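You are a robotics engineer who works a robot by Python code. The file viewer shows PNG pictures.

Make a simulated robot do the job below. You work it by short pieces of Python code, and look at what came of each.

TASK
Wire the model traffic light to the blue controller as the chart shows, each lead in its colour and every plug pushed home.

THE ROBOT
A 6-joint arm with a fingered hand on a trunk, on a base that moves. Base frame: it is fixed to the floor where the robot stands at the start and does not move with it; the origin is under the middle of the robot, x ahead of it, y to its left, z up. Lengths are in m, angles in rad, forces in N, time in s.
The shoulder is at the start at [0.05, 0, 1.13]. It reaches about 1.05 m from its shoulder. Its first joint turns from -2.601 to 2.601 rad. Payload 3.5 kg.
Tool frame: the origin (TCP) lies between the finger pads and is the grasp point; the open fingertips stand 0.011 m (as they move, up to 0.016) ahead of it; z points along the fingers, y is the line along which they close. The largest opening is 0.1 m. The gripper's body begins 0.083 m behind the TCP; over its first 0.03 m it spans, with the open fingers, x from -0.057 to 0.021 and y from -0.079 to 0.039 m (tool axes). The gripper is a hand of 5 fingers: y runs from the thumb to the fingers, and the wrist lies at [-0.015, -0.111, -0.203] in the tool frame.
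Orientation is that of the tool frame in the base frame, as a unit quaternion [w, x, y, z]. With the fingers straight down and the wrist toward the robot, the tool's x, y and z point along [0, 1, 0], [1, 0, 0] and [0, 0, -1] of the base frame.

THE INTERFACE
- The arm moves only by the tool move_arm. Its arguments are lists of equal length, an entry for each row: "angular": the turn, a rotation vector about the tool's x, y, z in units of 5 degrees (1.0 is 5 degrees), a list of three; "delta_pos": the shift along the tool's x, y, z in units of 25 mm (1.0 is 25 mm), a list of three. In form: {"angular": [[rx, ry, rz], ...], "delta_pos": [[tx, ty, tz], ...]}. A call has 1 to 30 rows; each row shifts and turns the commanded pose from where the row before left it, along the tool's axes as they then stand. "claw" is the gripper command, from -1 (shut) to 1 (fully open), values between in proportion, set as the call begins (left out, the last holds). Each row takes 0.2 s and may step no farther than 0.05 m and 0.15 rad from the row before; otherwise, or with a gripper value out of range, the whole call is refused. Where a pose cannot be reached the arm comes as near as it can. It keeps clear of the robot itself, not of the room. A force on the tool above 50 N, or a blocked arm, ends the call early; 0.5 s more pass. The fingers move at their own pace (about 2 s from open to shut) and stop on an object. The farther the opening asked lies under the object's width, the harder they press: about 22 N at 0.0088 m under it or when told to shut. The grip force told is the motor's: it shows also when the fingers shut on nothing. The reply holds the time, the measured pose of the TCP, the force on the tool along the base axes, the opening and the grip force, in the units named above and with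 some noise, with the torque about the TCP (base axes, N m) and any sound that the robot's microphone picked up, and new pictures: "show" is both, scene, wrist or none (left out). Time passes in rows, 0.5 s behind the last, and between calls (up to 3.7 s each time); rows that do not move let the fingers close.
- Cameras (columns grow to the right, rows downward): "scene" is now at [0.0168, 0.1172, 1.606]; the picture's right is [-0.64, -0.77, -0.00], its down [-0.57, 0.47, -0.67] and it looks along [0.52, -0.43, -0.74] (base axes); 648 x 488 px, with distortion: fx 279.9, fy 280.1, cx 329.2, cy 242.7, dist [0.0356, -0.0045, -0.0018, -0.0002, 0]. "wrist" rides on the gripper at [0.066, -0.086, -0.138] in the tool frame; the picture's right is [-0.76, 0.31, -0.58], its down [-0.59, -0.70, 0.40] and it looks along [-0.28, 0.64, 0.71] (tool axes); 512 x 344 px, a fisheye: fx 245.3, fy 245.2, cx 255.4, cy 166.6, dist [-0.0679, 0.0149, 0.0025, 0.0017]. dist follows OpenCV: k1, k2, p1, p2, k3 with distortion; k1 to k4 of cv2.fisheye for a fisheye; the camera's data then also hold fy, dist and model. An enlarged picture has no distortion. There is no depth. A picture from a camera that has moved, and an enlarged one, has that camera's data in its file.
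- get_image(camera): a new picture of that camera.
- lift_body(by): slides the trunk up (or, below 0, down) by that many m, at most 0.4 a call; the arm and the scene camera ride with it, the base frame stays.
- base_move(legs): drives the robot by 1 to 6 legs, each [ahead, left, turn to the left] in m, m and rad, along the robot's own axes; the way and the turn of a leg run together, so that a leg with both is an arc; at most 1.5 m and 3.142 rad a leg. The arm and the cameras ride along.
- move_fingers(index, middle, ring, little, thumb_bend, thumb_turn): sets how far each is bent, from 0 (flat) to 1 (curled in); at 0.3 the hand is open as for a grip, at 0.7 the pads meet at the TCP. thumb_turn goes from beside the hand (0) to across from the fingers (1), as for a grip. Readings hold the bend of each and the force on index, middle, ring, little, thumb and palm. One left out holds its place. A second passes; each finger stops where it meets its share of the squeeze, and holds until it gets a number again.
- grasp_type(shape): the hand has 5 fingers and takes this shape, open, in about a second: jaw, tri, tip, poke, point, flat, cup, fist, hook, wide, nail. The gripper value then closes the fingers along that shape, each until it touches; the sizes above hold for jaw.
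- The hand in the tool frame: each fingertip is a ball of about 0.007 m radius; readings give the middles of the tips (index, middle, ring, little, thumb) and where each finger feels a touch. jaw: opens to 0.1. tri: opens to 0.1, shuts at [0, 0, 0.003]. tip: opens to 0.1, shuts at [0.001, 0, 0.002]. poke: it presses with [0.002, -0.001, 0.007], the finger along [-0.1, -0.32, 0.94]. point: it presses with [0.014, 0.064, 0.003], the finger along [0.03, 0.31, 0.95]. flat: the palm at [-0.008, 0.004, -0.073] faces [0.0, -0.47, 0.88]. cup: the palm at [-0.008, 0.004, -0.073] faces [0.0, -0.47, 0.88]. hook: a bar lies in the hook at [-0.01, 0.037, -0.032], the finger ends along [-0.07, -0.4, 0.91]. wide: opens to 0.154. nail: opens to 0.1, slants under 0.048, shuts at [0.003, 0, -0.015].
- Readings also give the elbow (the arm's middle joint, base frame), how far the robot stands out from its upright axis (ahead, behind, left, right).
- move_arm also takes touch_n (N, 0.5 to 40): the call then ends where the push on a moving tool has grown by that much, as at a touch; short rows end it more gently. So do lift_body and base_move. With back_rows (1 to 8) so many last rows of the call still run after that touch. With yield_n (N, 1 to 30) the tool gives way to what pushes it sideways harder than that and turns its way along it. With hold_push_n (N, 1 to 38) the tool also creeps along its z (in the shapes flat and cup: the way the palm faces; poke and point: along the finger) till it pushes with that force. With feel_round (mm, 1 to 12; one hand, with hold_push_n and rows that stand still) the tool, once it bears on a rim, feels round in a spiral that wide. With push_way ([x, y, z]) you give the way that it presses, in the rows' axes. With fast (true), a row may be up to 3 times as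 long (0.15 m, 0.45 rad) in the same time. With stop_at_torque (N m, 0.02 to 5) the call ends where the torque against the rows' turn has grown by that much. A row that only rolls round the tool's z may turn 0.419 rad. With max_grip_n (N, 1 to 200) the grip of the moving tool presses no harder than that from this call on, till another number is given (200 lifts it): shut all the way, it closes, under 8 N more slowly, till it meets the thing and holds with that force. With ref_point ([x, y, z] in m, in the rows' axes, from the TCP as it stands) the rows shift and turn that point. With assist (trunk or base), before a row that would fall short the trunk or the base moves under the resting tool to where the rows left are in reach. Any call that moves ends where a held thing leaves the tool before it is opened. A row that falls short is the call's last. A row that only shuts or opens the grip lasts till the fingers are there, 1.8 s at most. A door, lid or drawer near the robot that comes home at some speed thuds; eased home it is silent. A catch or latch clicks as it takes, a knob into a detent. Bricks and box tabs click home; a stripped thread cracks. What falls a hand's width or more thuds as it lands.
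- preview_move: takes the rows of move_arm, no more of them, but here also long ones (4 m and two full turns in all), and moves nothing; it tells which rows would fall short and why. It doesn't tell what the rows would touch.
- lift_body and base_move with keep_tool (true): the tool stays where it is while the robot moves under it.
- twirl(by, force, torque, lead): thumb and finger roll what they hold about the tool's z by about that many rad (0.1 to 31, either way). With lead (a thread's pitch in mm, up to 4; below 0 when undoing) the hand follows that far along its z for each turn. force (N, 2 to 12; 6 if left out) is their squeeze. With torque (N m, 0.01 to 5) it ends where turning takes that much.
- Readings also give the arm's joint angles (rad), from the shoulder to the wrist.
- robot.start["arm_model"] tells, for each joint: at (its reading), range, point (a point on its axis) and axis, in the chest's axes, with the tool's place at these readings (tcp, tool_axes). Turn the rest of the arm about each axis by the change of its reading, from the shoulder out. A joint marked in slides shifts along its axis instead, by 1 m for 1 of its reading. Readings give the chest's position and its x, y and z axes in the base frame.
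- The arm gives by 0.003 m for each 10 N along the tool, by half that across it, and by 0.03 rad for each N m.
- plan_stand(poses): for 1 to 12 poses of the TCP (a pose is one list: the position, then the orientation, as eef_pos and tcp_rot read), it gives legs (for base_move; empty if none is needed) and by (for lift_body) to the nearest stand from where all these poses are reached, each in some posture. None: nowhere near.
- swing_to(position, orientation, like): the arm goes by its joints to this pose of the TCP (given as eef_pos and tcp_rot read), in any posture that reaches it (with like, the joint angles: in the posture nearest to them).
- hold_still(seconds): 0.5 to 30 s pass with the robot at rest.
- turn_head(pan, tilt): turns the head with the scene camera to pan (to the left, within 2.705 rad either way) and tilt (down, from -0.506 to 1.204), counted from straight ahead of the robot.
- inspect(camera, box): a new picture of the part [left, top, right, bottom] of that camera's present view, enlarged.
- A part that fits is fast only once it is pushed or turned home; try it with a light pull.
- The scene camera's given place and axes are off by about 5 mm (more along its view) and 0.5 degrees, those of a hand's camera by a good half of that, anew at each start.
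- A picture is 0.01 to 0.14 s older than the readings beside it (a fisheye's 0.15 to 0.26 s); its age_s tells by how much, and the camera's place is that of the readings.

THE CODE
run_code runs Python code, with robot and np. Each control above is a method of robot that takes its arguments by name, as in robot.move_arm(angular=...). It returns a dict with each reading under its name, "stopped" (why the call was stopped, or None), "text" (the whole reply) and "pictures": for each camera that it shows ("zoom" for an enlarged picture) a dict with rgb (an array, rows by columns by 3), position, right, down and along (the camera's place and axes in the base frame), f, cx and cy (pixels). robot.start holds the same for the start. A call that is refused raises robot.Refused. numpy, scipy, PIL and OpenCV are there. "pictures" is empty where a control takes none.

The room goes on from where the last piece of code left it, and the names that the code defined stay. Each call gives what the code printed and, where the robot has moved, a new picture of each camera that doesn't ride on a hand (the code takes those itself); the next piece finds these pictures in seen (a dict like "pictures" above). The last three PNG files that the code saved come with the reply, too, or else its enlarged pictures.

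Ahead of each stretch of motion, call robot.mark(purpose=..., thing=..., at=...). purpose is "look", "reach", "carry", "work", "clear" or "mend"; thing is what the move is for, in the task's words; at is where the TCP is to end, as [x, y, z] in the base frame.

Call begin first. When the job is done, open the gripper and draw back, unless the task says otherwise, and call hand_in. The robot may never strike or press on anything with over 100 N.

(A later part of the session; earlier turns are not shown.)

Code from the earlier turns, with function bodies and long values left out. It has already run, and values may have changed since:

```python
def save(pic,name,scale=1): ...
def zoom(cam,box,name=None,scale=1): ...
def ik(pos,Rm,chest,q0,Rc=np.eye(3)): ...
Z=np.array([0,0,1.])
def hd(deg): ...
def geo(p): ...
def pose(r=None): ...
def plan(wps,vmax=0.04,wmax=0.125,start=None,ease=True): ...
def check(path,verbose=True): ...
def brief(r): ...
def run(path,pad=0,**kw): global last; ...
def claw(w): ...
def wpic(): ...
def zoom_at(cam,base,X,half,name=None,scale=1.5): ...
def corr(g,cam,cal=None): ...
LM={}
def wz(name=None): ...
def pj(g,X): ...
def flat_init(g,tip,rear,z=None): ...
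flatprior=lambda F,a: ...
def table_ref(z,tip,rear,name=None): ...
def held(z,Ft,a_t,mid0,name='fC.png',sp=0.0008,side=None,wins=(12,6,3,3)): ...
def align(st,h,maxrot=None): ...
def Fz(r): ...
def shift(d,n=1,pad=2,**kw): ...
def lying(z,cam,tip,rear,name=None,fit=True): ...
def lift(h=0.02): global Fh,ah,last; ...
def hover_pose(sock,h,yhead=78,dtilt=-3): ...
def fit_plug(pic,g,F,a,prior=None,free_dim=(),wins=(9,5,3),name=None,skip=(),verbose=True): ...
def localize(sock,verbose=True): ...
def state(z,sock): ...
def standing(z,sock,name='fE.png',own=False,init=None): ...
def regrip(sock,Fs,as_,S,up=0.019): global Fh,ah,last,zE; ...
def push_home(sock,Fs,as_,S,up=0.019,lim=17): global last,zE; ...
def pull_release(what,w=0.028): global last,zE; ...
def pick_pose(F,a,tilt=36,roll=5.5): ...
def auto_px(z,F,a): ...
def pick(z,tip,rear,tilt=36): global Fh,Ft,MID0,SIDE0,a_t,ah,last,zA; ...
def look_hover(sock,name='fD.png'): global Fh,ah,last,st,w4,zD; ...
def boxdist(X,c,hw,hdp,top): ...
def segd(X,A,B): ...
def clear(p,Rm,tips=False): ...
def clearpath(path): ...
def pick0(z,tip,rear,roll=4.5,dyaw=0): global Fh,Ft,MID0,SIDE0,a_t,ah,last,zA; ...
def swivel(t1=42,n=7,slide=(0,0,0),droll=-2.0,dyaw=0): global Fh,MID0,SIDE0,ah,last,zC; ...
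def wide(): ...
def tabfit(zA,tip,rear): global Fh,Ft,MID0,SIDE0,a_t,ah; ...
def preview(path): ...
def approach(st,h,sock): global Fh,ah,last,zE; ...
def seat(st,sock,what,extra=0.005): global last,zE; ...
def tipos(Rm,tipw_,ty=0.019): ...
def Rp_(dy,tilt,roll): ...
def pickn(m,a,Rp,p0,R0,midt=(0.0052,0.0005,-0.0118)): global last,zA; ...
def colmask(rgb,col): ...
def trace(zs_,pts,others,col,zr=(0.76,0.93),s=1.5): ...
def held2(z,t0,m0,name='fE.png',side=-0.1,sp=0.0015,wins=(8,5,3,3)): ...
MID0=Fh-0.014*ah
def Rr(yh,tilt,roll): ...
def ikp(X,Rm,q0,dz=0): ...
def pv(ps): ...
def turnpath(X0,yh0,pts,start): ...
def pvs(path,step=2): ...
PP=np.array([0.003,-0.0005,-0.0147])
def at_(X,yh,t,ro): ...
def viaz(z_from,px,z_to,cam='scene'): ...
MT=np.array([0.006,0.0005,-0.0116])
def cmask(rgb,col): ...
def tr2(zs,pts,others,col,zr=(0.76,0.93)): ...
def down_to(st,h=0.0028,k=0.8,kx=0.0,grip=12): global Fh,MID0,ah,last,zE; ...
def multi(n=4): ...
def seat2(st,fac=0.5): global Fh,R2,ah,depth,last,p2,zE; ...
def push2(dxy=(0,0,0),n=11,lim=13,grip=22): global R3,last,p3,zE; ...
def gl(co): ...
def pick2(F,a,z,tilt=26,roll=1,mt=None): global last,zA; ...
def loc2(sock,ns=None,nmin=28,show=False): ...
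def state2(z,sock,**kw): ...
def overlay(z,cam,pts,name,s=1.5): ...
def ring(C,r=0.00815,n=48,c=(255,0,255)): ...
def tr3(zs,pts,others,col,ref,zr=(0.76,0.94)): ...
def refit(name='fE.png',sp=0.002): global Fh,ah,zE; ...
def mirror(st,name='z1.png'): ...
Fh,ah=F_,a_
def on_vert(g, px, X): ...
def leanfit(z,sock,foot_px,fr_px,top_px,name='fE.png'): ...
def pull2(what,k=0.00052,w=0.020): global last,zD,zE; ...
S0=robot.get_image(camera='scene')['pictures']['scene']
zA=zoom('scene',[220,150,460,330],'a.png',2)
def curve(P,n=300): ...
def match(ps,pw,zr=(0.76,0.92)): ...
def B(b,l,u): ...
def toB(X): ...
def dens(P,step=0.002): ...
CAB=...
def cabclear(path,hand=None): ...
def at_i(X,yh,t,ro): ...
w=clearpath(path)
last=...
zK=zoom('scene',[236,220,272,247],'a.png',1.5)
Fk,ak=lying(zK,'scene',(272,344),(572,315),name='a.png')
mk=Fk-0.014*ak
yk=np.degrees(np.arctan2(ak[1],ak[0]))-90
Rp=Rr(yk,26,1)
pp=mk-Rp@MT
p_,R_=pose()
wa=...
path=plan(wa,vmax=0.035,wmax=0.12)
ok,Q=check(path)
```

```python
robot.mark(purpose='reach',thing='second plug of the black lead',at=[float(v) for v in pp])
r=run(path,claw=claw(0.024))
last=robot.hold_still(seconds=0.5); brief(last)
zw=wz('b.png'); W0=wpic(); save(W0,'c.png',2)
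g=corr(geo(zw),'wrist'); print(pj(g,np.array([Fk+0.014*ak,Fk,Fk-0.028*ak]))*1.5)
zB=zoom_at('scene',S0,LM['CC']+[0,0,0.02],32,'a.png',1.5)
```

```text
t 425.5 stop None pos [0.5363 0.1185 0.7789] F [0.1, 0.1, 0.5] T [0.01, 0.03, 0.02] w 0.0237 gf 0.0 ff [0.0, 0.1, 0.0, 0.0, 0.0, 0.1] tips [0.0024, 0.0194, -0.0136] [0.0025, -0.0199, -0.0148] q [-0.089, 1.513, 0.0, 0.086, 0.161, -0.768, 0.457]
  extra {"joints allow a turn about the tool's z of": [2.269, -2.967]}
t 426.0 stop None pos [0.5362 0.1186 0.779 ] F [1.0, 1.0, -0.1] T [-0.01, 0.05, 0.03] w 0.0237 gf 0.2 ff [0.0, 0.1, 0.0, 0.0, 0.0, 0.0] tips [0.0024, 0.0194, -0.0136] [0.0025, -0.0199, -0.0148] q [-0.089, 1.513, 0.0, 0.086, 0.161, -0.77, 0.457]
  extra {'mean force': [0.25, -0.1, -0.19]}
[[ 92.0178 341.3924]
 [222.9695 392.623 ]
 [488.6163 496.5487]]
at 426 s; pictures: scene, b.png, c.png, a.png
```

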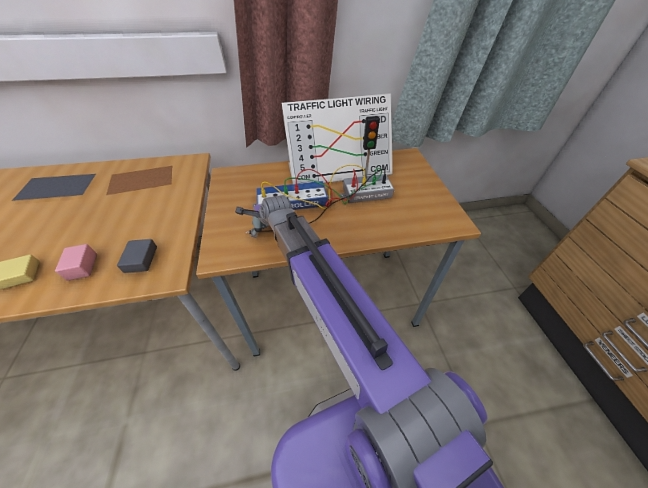

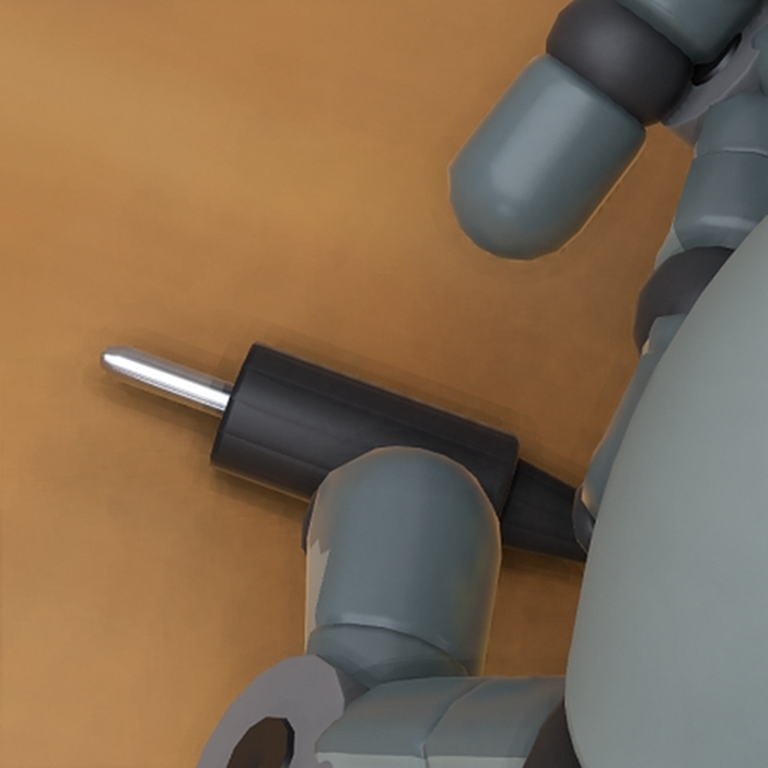

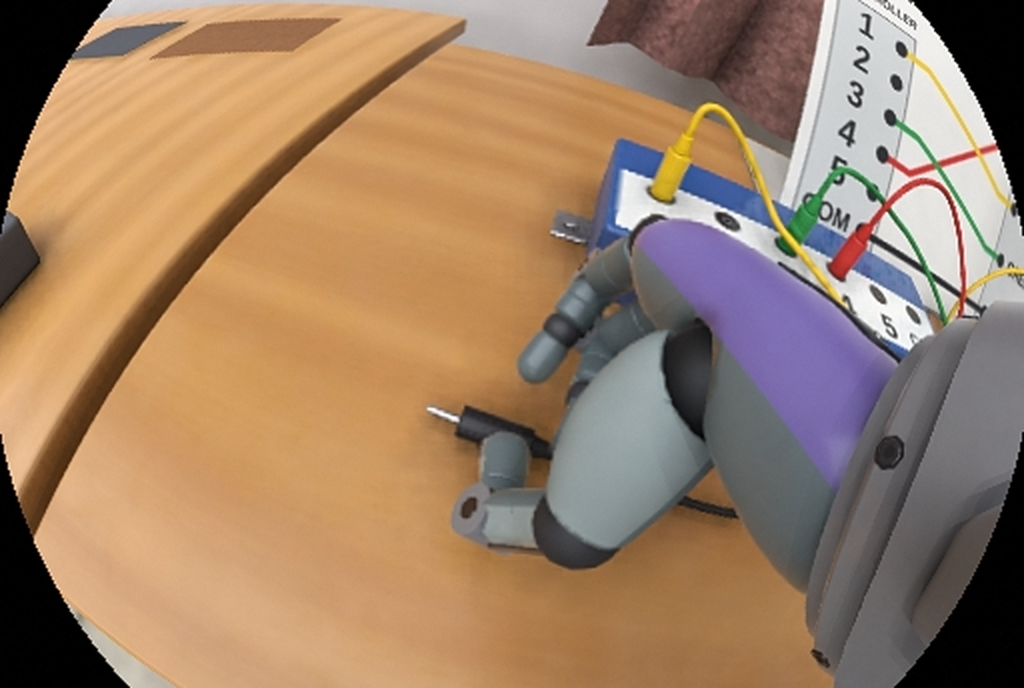

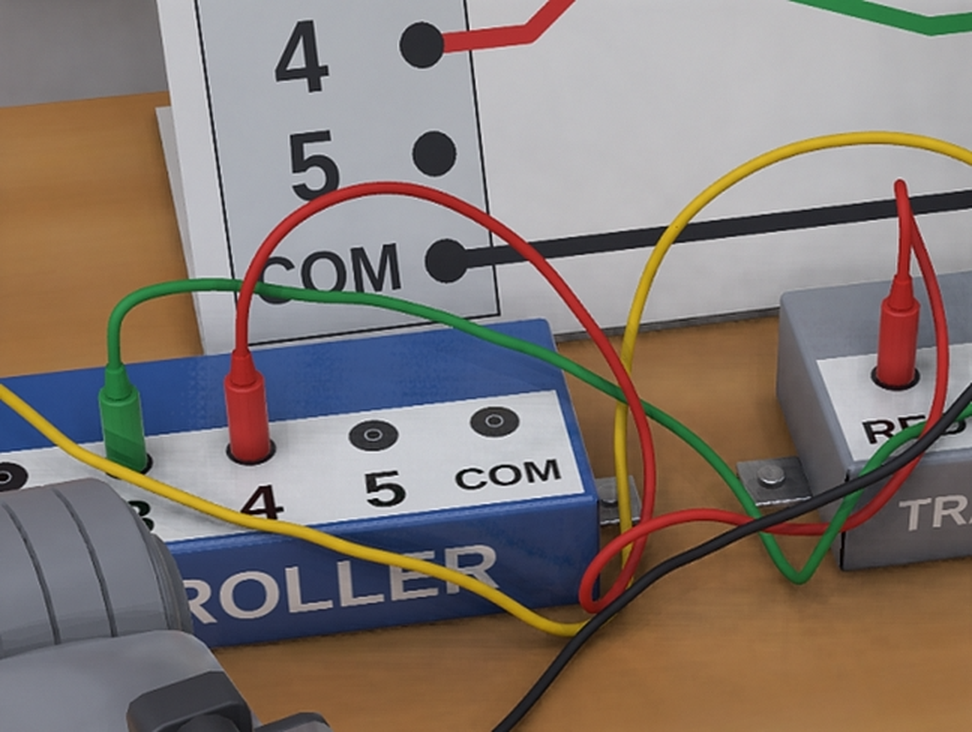

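```python
g=corr(geo(zw),'wrist')
F,a=flat_init(g,(101,356),(505,505))
F,a,_=fit_plug(zw,g,F,a,flatprior,name='a.png',wins=(6,4,3,2))
print(F-0.014*a,np.degrees(np.arctan2(a[1],a[0])),(F-Fk)*1000)
wB=zoom_at('wrist',W0,LM['C5']+[0,0,0.03],50,'b.png',1.5)
gw=corr(geo(wB),'wrist'); print(pj(gw,np.array([LM['C4'],LM['C5'],LM['CC']]))*1.5)
```

```text
fit n 57 of 73 rms 0.89
[0.5372 0.1177 0.7665] 74.1264792939374 [-0.8204 -1.0526 -0.034 ]
[[ 71.9547 455.1529]
 [173.7862 486.467 ]
 [276.1658 517.9497]]
at 426 s; pictures: a.png, b.png
```

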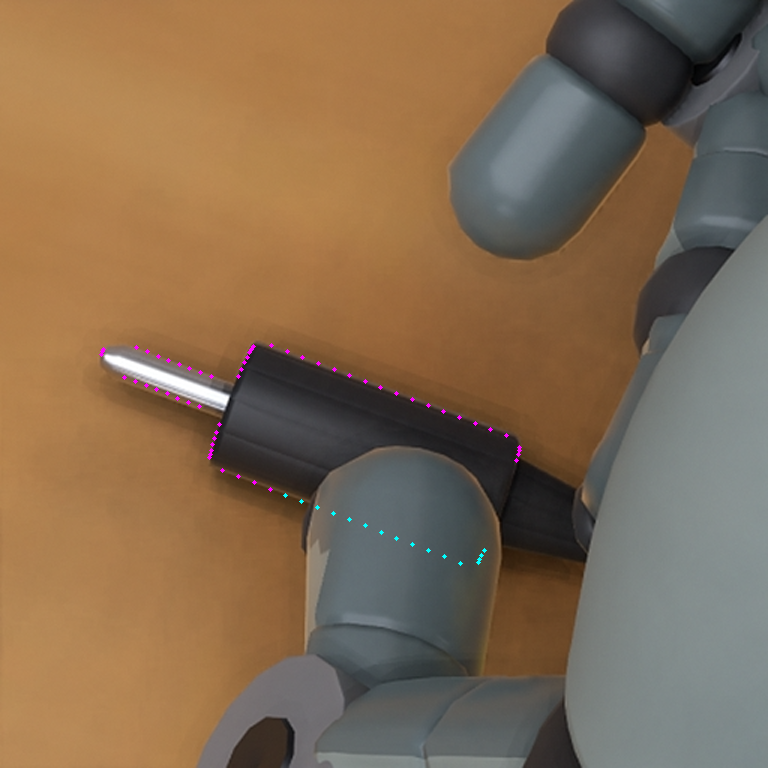

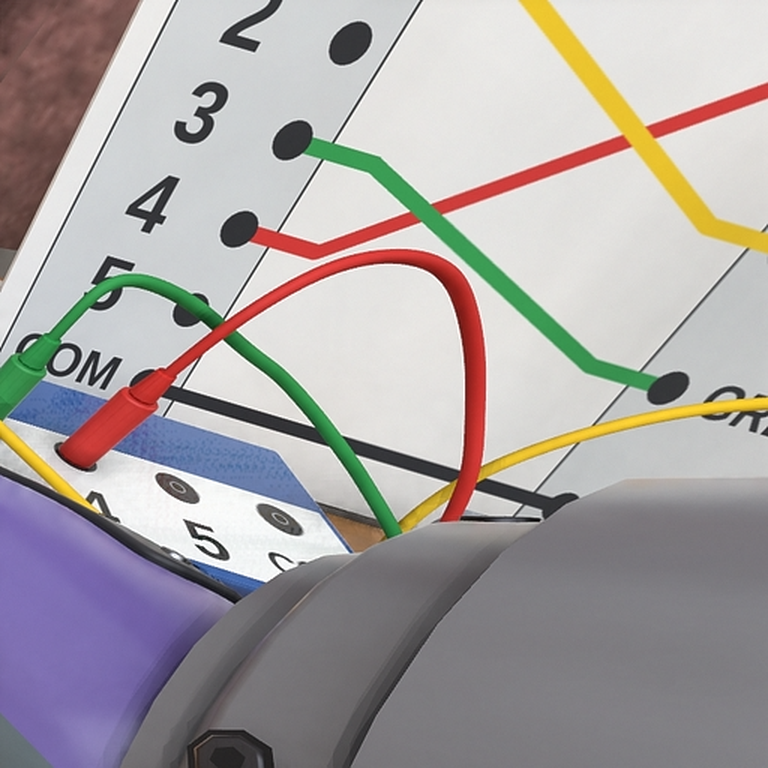

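```python
gs=corr(geo(zB),'scene'); ow=np.array([4,1])/1.5
RA=match([(243,320),(255,265),(290,218),(340,194),(400,189),(460,208),(520,245),(565,295),(605,350)],[(165,375),(220,333),(280,290),(340,263),(400,256),(445,272),(468,320),(475,390),(470,460),(455,515)],zr=(0.80,0.92))
GA=match([(200,286),(300,296),(380,301),(450,322),(500,340),(560,365)],[(85,300),(125,280),(180,298),(230,335),(280,378),(330,435),(365,485),(392,530)],zr=(0.80,0.87))
```

```text
(243, 320) 0.4 [ 0. 78. 50.]
(255, 265) 0.5 [ 4. 72. 67.]
(290, 218) 1.3 [ 8. 60. 80.]
(340, 194) 0.4 [40. 41. 66.]
(400, 189) 0.6 [77. 18. 40.]
(460, 208) 0.2 [112.  -7.   7.]
(520, 245) 0.2 [ 16. -13.  56.]
(565, 295) 0.7 [  8. -26.  41.]
(605, 350) 0.9 [ -1. -37.  24.]
(200, 286) 0.3 [12. 90. 56.]
(300, 296) 0.4 [13. 59. 48.]
(380, 301) 0.3 [18. 33. 39.]
(450, 322) 0.2 [14. 11. 31.]
(500, 340) 0.2 [11. -4. 24.]
(560, 365) 0.5 [  7. -23.  14.]
at 426 s; pictures: none, as the robot has not moved
```

```python
CAB['redleg']=dens([B(*x) for x in [(0,78,45),(4,72,67),(8,60,80),(12,45,86),(15,27,84),(17,6,73),(16,-13,56),(8,-26,41),(-1,-37,24),(-10,-44,5),(-20,-46,-12),(-35,-45,-25)]])
CAB['green']=dens([B(*x) for x in [(5,106,58),(12,90,56),(13,59,48),(16,33,40),(14,11,31),(11,-4,23),(8,-23,13),(5,-36,5),(0,-55,-9),(-30,-70,-25),(-57,-89,-32),(-68,-100,-10),(-55,-115,8)]])
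ok=pick2(F,a,zw); print(ok)
```

```text
corr [ -0.8401   0.9306 -24.1712] {'table': (0.0026, 5)}
rows 3 min [-0.08  1.47  0.    0.09  0.17 -0.77  0.43] max [-0.08  1.51  0.    0.09  0.18 -0.73  0.45] maxstep [0.   0.01 0.   0.   0.01 0.01 0.01]
every row is in reach

t 427.3 stop None pos [0.5366 0.1194 0.7546] F [-0.3, -0.7, 0.6] T [-0.01, 0.0, 0.01] w 0.0237 gf 0.0 ff [0.6, 0.0, 0.1, 0.1, 0.1, 0.0] tips [0.0024, 0.0194, -0.0136] [0.0025, -0.0199, -0.0148] q [-0.089, 1.471, 0.0, 0.087, 0.168, -0.728, 0.449]
  extra {'touch': [[-0.0012, 0.017, -0.0078], None, None, None, None], "joints allow a turn about the tool's z of": [2.443, -2.967]}
t 428.5 stop None pos [0.5362 0.1193 0.7546] F [0.1, 0.8, 4.7] T [-0.06, -0.03, 0.03] w 0.0242 gf 0.0 ff [3.3, 0.1, 0.1, 0.0, 0.1, 0.0] tips [0.0024, 0.0194, -0.0136] [0.0025, -0.0199, -0.0148] q [-0.089, 1.471, 0.0, 0.087, 0.166, -0.726, 0.449]
  extra {'mean force': [0.56, 0.52, 2.6], 'touch': [[-0.002, 0.0176, -0.0071], None, None, None, None], "joints allow a turn about the tool's z of": [2.443, -2.967]}
t 431.5 stop None pos [0.5358 0.1187 0.7537] F [-0.5, 0.3, 3.2] T [0.0, 0.02, -0.01] w 0.0067 gf 4.9 ff [5.6, 0.1, 0.0, 0.0, 7.3, 0.0] tips [0.0039, 0.0114, -0.0143] [0.0023, -0.0124, -0.0147] q [-0.089, 1.468, 0.0, 0.087, 0.168, -0.726, 0.449]
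  extra {'mean force': [-0.98, 0.08, 2.87], 'touch': [[0.0042, 0.0055, -0.0143], None, None, None, [0.0029, -0.0072, -0.0128]], "joints allow a turn about the tool's z of": [2.443, -2.967]}
True
at 432 s; pictures: scene, zA.png
```

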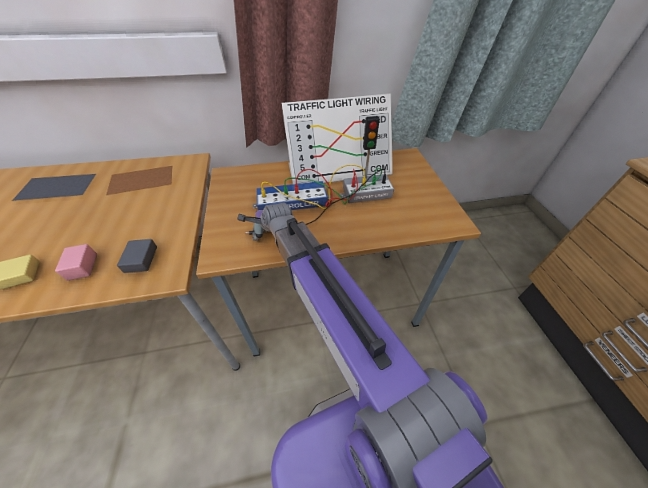

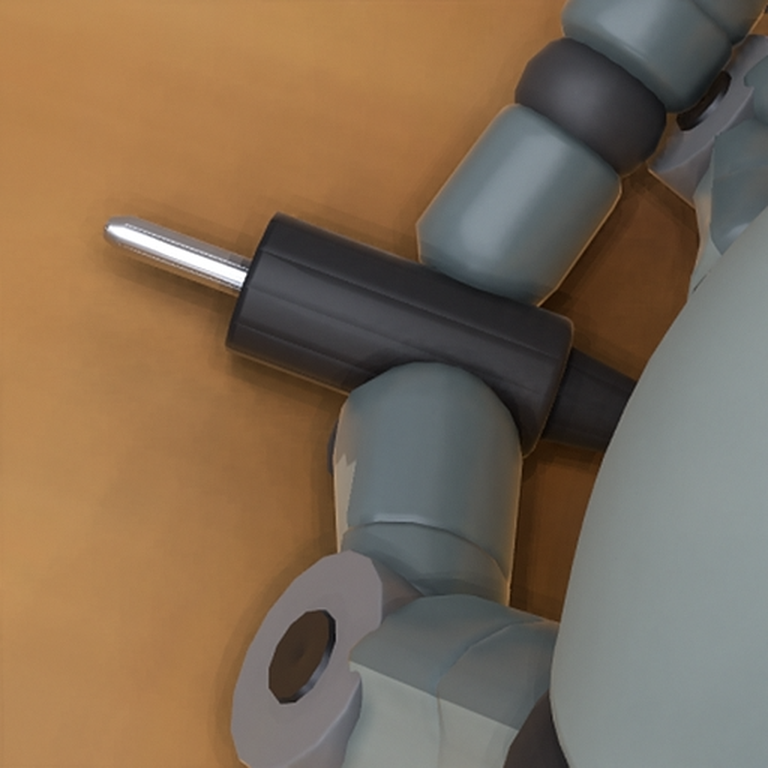

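```python
tabfit(zA,(105,230),(558,385))
p_,R_=pose()
ph,Rh=hover_pose('CC',0.016,72,-4)
print(toB(ph+Rh@PP),np.degrees(np.arcsin(Rh[2,2])))
for yh in (66,72,78):
    a_,Ra=hover_pose('CC',0.004,yh,-4); b_,Rb=hover_pose('CC',-0.014,yh,-4)
    pa=plan([(b_,Rb)],vmax=0.003,start=(a_,Ra)); print(yh); cabclear(pa); clearpath(pa); print(check(pa,False)[1][-1].round(2))
pre=(ph-hd(-12)*0.035+Z*0.012,Rh)
wa=[(p_+Z*0.012,R_),at_(B(-138,236,5),-12,19,1),at_(B(-125,170,55),15,-12,0),at_(B(-95,80,75),48,-45,0),at_(B(-65,20,70),68,-62,0),pre]
path=plan(wa,vmax=0.024,wmax=0.085); ok,Q=check(path); clearpath(path); cabclear(path); pvs(path,1); print(ok)
```

```text
fit n 61 of 73 rms 1.06
mid in tool [ 0.0067 -0.0009 -0.0103] [ 0.9017 -0.0027  0.4325] [0.5393 0.1333 0.7647] [0.2773 0.9608 0.0053]
[[-2.7  0.7 49.1]] -21.62362894986481
66
cables {'redleg': (0.0027, 14, 8), 'redloop': (0.0224, 15, 8), 'green': (0.0052, 0, 1), 'black': (0.0305, 15, 8), 'yellow': (0.0205, 14, 8)}
clear {'C4': (0.0149, 2, 3), 'Cbox': (0.0114, 0, 8)}
[ 0.31  1.44  0.    0.13  1.23 -0.58 -2.68]
72
cables {'redleg': (-0.0012, 14, 8), 'redloop': (0.0221, 16, 8), 'green': (0.0039, 13, 8), 'black': (0.0297, 15, 8), 'yellow': (0.0171, 14, 8)}
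clear {'C4': (0.0198, 2, 3), 'Cbox': (0.0114, 0, 8)}
[ 0.34  1.44  0.    0.14  1.26 -0.71 -2.75]
78
cables {'redleg': (-0.0047, 14, 8), 'redloop': (0.0221, 16, 8), 'green': (0.0021, 13, 8), 'black': (0.0304, 15, 8), 'yellow': (0.0134, 14, 8)}
clear {'Cbox': (0.0114, 0, 8)}
[ 0.37  1.45  0.    0.16  1.28 -0.84 -2.8 ]
rows 29 min [-0.09  1.47  0.    0.06 -0.04 -1.   -2.67] max [ 0.35  1.67  0.    0.1   1.2  -0.64  0.45] maxstep [0.04 0.05 0.   0.01 0.14 0.08 0.2 ]
clear {'table': (0.003, 5, 0)}
cables {'redleg': (0.0423, 13, 29), 'redloop': (0.0542, 14, 29), 'green': (0.0481, 0, 29), 'black': (0.0604, 14, 29), 'yellow': (0.0516, 2, 29)}
every row is in reach

True
at 432 s; pictures: scene, fA.png
```

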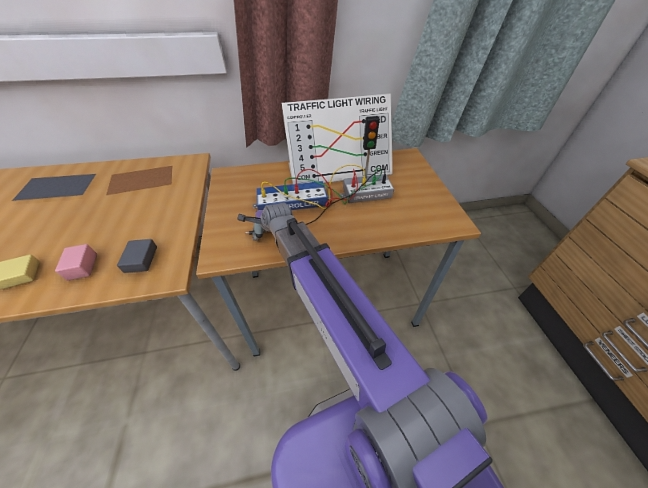

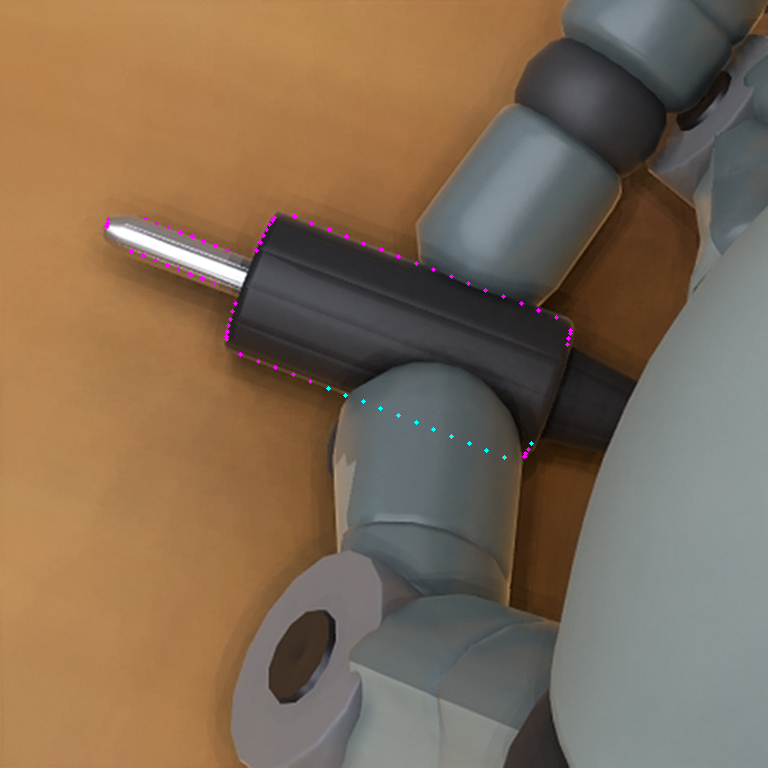

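```python
ph,Rh=hover_pose('CC',0.016,69,-4)
pre=(ph-hd(-12)*0.022+Z*0.008,Rh)
wa=[(p_+Z*0.012,R_),at_(B(-138,236,5),-12,19,1),at_(B(-125,170,55),14,-12,0),at_(B(-95,80,75),46,-45,0),at_(B(-60,20,70),65,-62,0),pre]
path=plan(wa,vmax=0.024,wmax=0.085); ok,Q=check(path); clearpath(path); cabclear(path)
robot.mark(purpose='carry',thing='second plug of the black lead to the controller COM socket',at=[float(v) for v in hover_pose('CC',-0.014,69,-4)[0]])
r=run(path,max_grip_n=12)
last=robot.hold_still(seconds=0.5); brief(last)
zE=wz('b.png'); W0=wpic(); save(W0,'c.png',2)
zA_=zoom('scene',[250,150,410,270],'a.png',1.5)
```

```text
rows 29 min [-0.09  1.47  0.    0.06 -0.06 -1.   -2.63] max [ 0.33  1.67  0.    0.11  1.18 -0.61  0.45] maxstep [0.04 0.05 0.   0.02 0.15 0.08 0.21]
clear {'table': (0.003, 5, 0)}
cables {'redleg': (0.0299, 13, 29), 'redloop': (0.053, 14, 29), 'green': (0.0337, 0, 29), 'black': (0.0602, 15, 29), 'yellow': (0.0475, 2, 29)}
t 437.7 stop None pos [ 0.6114 -0.1492  0.8587] F [-0.2, -0.1, -1.2] T [0.0, 0.01, 0.0] w 0.0065 gf 5.0 ff [4.6, 0.1, 0.0, 0.0, 4.9, 0.1] tips [0.0053, 0.0094, -0.0149] [0.0023, -0.0124, -0.0147] q [0.326, 1.497, 0.0, 0.112, 1.187, -0.67, -2.646]
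  extra {'touch': [[0.0023, 0.0062, -0.0145], None, None, None, [0.0028, -0.0059, -0.0118]], "joints allow a turn about the tool's z of": [0.698, -1.92]}
t 438.2 stop None pos [ 0.6111 -0.1491  0.8589] F [-0.2, -0.1, -0.1] T [-0.01, -0.02, -0.04] w 0.0065 gf 5.4 ff [4.8, 0.0, 0.0, 0.0, 4.8, 0.0] tips [0.0053, 0.0094, -0.0149] [0.0023, -0.0124, -0.0147] q [0.326, 1.499, 0.0, 0.112, 1.187, -0.67, -2.642]
  extra {'mean force': [-0.12, 0.27, 0.2], 'touch': [[0.0029, 0.0059, -0.0133], None, None, None, [0.0034, -0.0061, -0.0129]]}
at 438 s; pictures: scene, b.png, c.png, a.png
```

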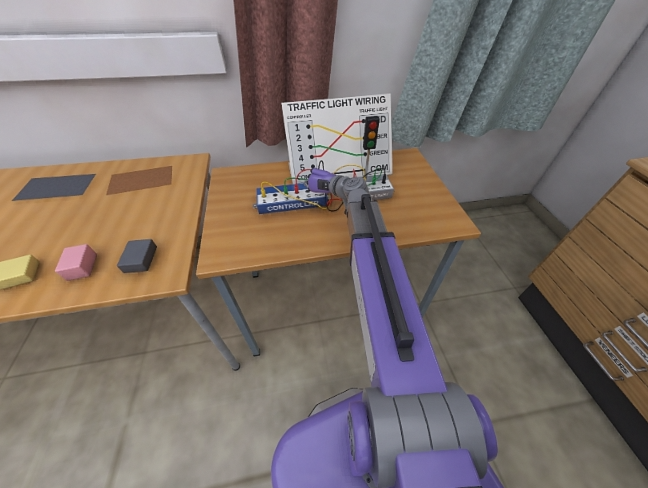

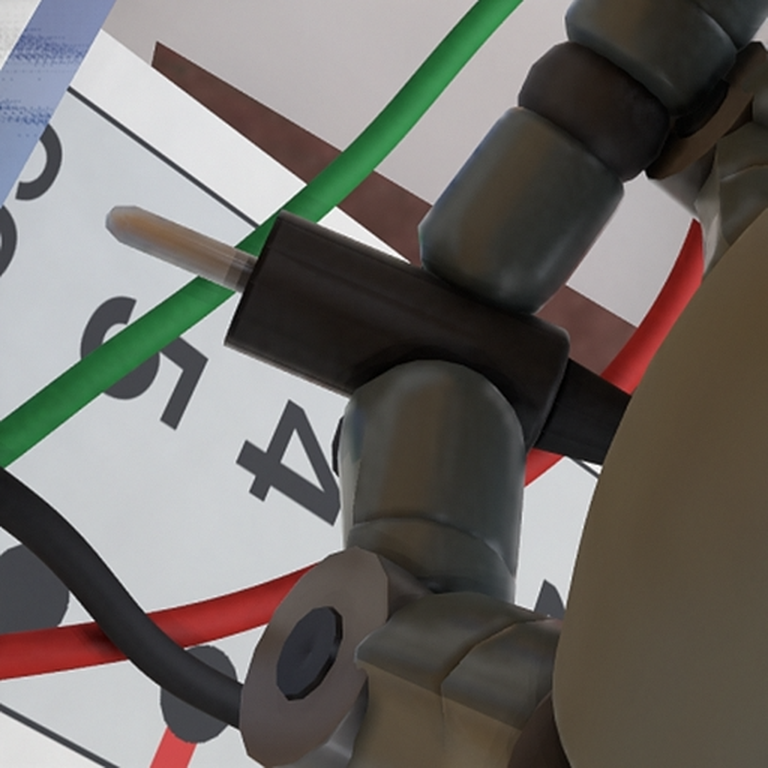

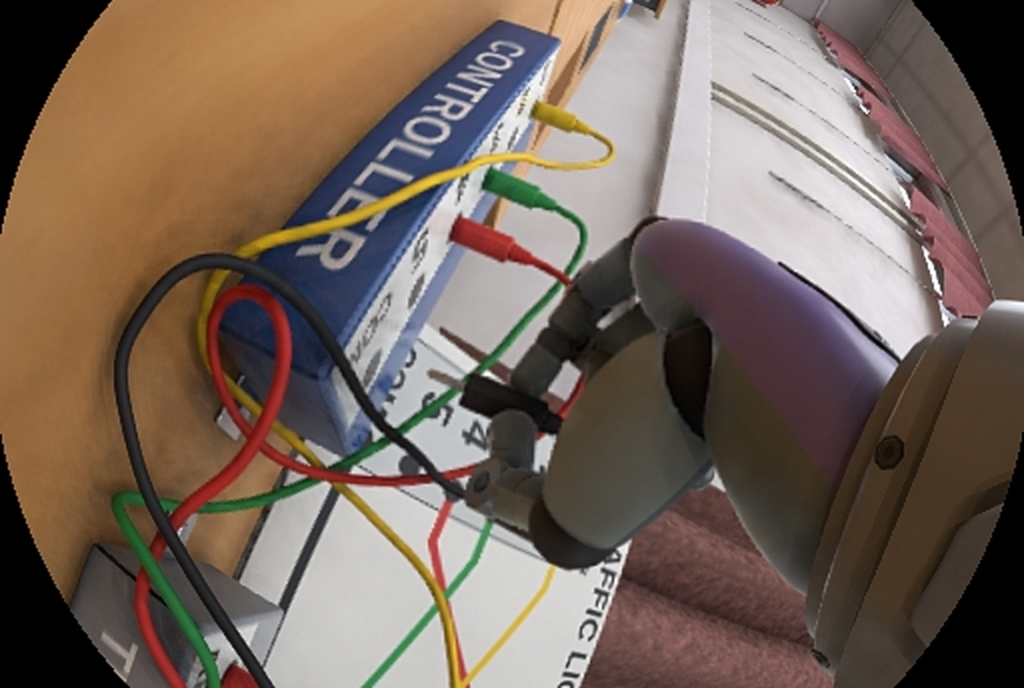

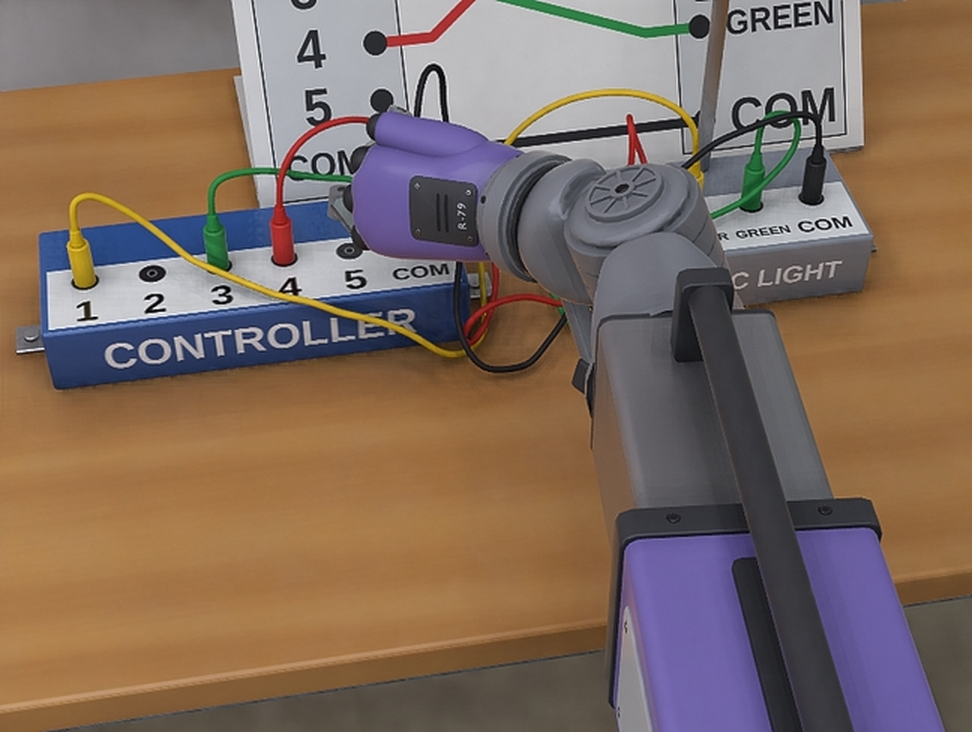

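```python
Fh,ah=held(zE,Fh,ah,MID0,wins=(9,5,3),name='a.png')
wB=zoom('wrist',[140,110,270,260],'b.png',1.5)
zB=zoom_at('scene',S0,LM['CC']+[0,0,0.03],36,'c.png',1.5)
print(wB['rgb'].shape)
```

```text
fit n 60 of 73 rms 0.94
held F [ 0.0196 -0.0012 -0.0049] tilt 21.6 side -0.6 tip [ 0.0326 -0.0013  0.0003] mid [ 0.0066 -0.001  -0.01  ]
(512, 512, 3)
at 438 s; pictures: a.png, b.png, c.png
```

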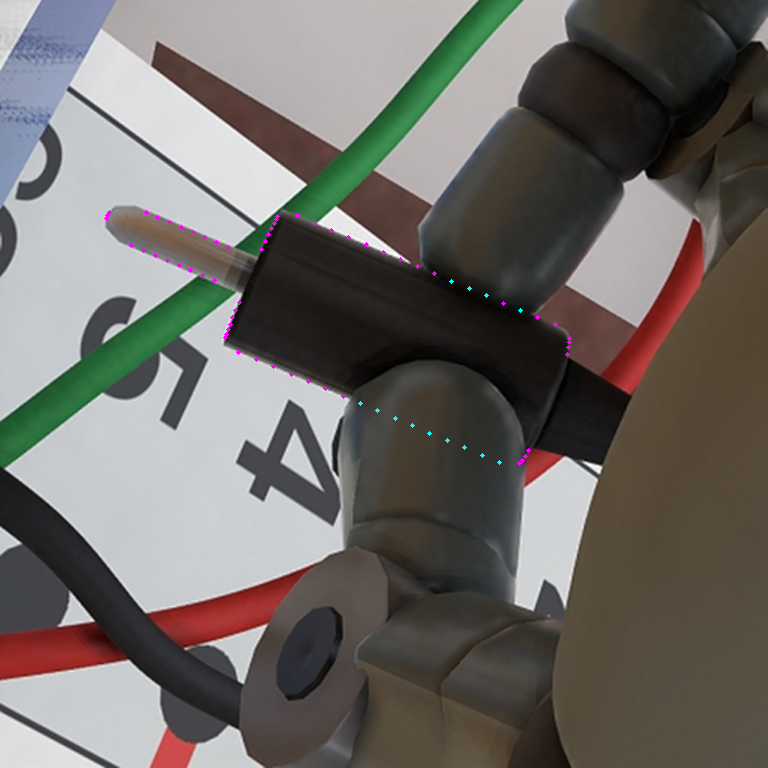

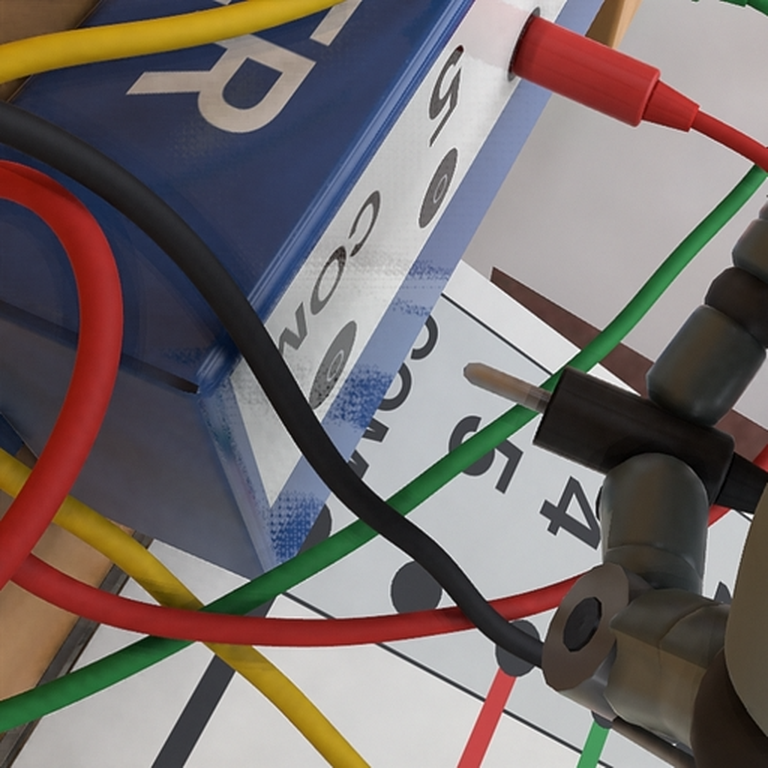

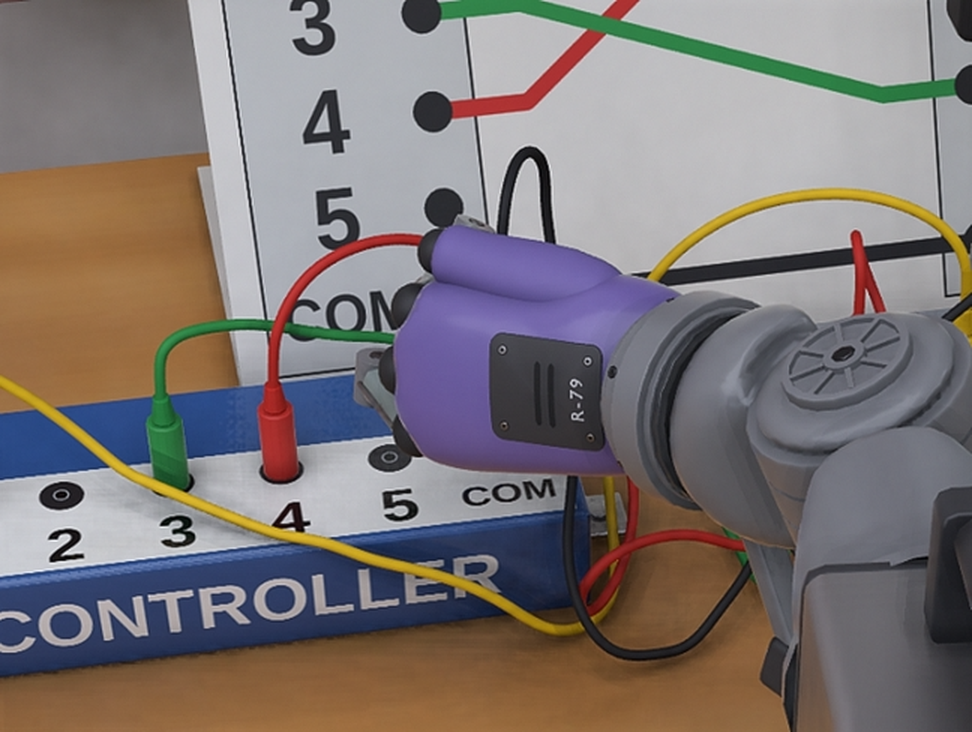

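```python
st=state2(zE,'CC',ns=['C5','CC'],show=False)
p_,R_,tip,aw,S=st
overlay(wB,'wrist',ring(S)+ring(S+LM['C5']-LM['CC'])+[(S,(255,255,0)),(tip,(0,255,255))],'a.png')
print(toB(tip),toB(S),aw)
```

```text
C5 [274.74 258.05   8.1   60.     0.01]
CC [279.96 239.27   8.12  54.     0.09]
loc ['C5', 'CC'] [ 0.2  -0.51 -0.32] [ 0.1 -0.1 -0.   0.   0.2 -0.5 -0.3]
tip-socket mm [-19.84   4.35  22.42] lean [ 0.  -0.4]
[[-20.   -0.3  22.1]] [[ 0.3 -0.5 -0.3]] [ 0.0004 -0.0068 -1.    ]
at 438 s; pictures: a.png
```

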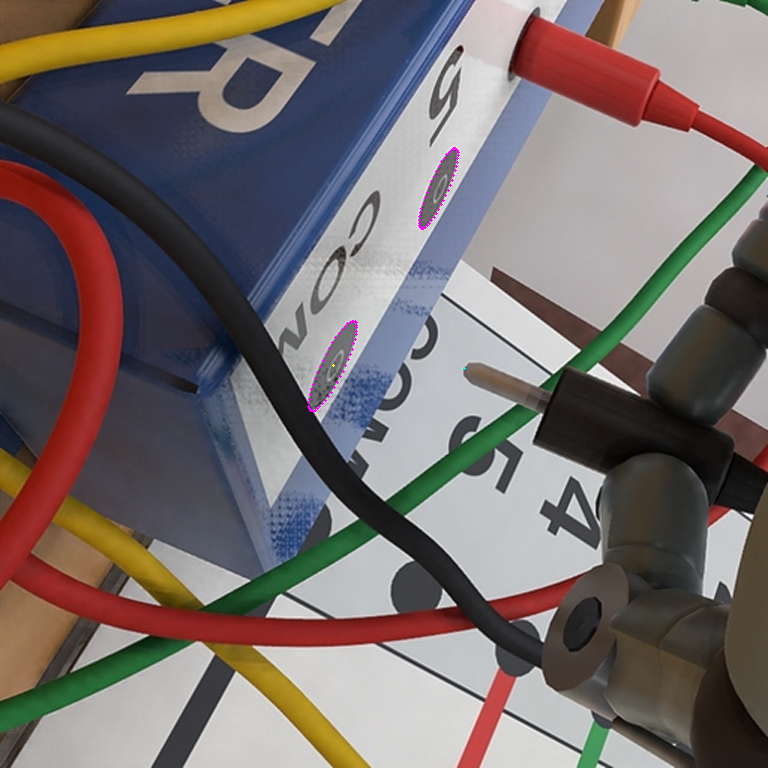

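```python
down_to(st,h=0.0028)
st=state2(zE,'CC',ns=['C5','CC']); mirror(st)
```

```text
home [ 0.33  1.44  0.    0.14  1.27 -0.65 -2.74] {'Cbox': (0.0111, 0), 'C4': (0.0177, 2)} axis [ 0.002 -0.002 -1.   ]
t 440.1 stop None pos [ 0.6308 -0.1548  0.8376] F [-0.2, 0.1, -0.5] T [-0.05, 0.02, 0.04] w 0.0065 gf 5.4 ff [4.7, 0.1, 0.1, 0.1, 4.8, 0.0] tips [0.0053, 0.0094, -0.0149] [0.0023, -0.0124, -0.0147] q [0.323, 1.468, 0.0, 0.133, 1.222, -0.656, -2.688]
  extra {'touch': [[0.0026, 0.006, -0.0142], None, None, None, [0.0029, -0.0061, -0.0127]], "joints allow a turn about the tool's z of": [0.698, -1.92]}
t 440.6 stop None pos [ 0.6308 -0.1549  0.8377] F [-0.3, 0.2, -0.4] T [0.01, 0.0, 0.02] w 0.0065 gf 5.5 ff [4.7, 0.0, 0.0, 0.0, 4.8, 0.0] tips [0.0053, 0.0094, -0.0149] [0.0023, -0.0124, -0.0147] q [0.325, 1.468, 0.0, 0.133, 1.222, -0.656, -2.688]
  extra {'mean force': [-0.45, 0.09, -0.29], 'touch': [[0.0037, 0.0058, -0.0135], None, None, None, [0.0031, -0.0056, -0.0138]]}
fit n 60 of 73 rms 0.91
held F [ 0.0195 -0.0013 -0.0049] tilt 22.3 side -0.3 tip [ 0.0325 -0.0013  0.0004] mid [ 0.0066 -0.0012 -0.0103]
C5 [273.45 256.47   8.04  60.     0.13]
CC [284.35 238.58   7.96  59.     0.22]
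loc ['C5', 'CC'] [ 0.41 -0.02  0.78] [ 0.  -0.1 -0.1  0.1  0.4 -0.   0.8]
tip-socket mm [-0.5  -0.97  2.58] lean [ 0.8 -0.3]
at 441 s; pictures: scene, zE.png, fE.png, z1.png
```

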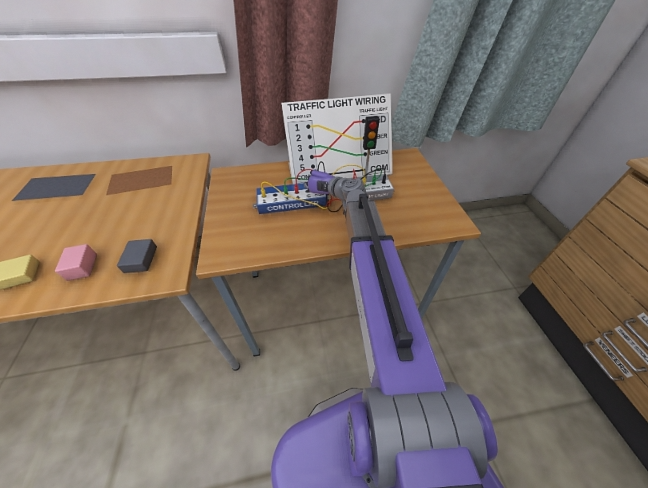

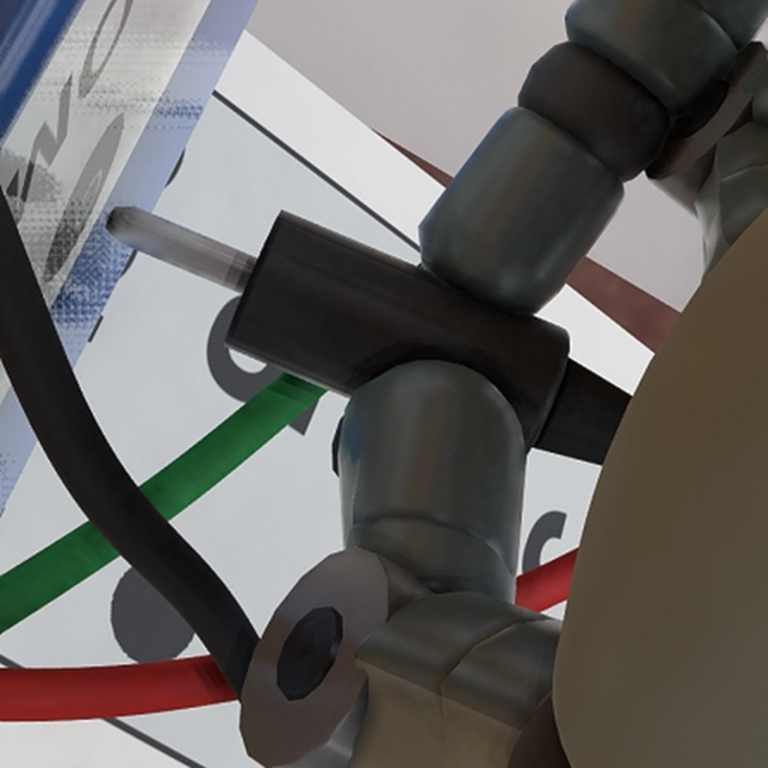

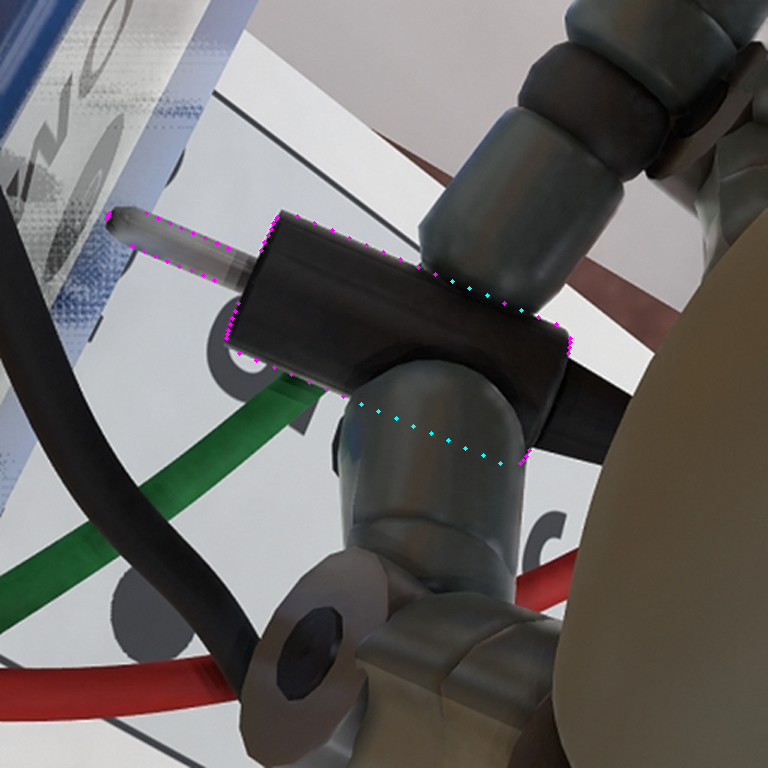

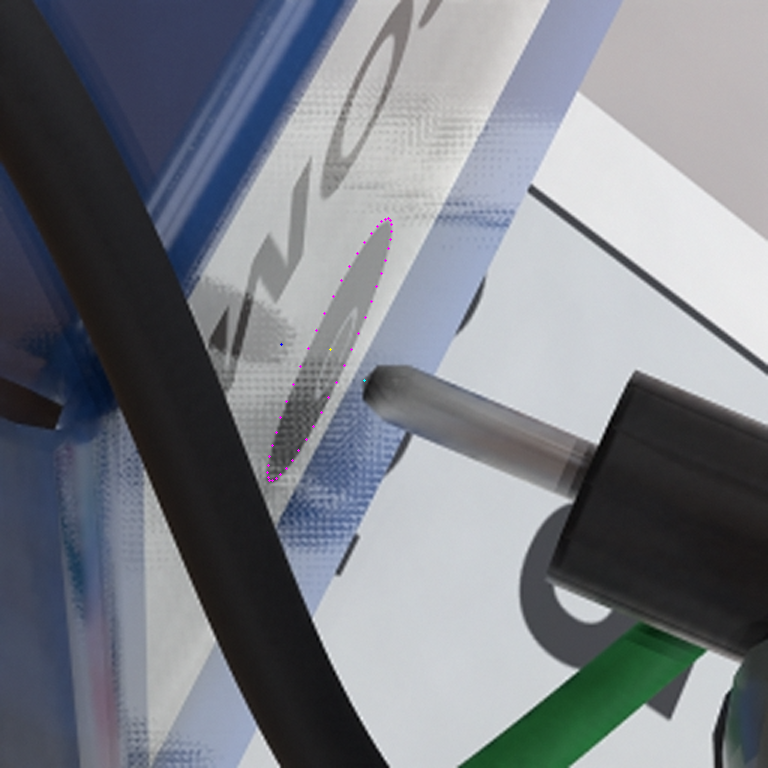

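```python
robot.mark(purpose='work',thing='push the black plug home in the controller COM socket',at=[float(v) for v in pose()[0]-Z*0.017])
seat2(st,fac=0.8)
z1=zoom('wrist',[196,160,246,210],'z1.png',1.5)
```

```text
t 442.6 stop None pos [ 0.6324 -0.1531  0.8313] F [0.5, 0.3, 1.5] T [0.02, 0.03, -0.06] w 0.0062 gf 5.4 ff [6.5, 0.1, 0.0, 0.1, 6.5, 0.1] tips [0.0053, 0.0094, -0.0149] [0.0021, -0.0119, -0.0151] q [0.321, 1.457, 0.0, 0.134, 1.234, -0.651, -2.702]
  extra {'touch': [[0.0032, 0.006, -0.0139], None, None, None, [0.0034, -0.0062, -0.0109]], "joints allow a turn about the tool's z of": [0.698, -1.92]}
t 443.1 stop None pos [ 0.6323 -0.1536  0.8311] F [-0.5, 0.8, 2.7] T [0.03, 0.05, -0.03] w 0.0061 gf 10.5 ff [6.8, 0.0, 0.0, 0.0, 6.7, 0.0] tips [0.0042, 0.0108, -0.0153] [0.0021, -0.0119, -0.0151] q [0.321, 1.456, 0.0, 0.134, 1.236, -0.651, -2.704]
  extra {'mean force': [-0.26, 0.24, 2.32], 'touch': [[0.0025, 0.0065, -0.0147], None, None, None, [0.0021, -0.007, -0.0126]]}
moved [-0.8707  1.3979 -8.465 ] by reading -6.60000000000005
fit n 56 of 73 rms 0.93
F [ 0.0184 -0.0013 -0.005 ] tilt 22.9 side -0.6 mid [ 0.0055 -0.0012 -0.0104]
tip-S [-0.9228  0.1593 -4.817 ] [ 0.0212 -0.0146 -0.9997]
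at 443 s; pictures: scene, zE.png, fE.png, z1.png
```

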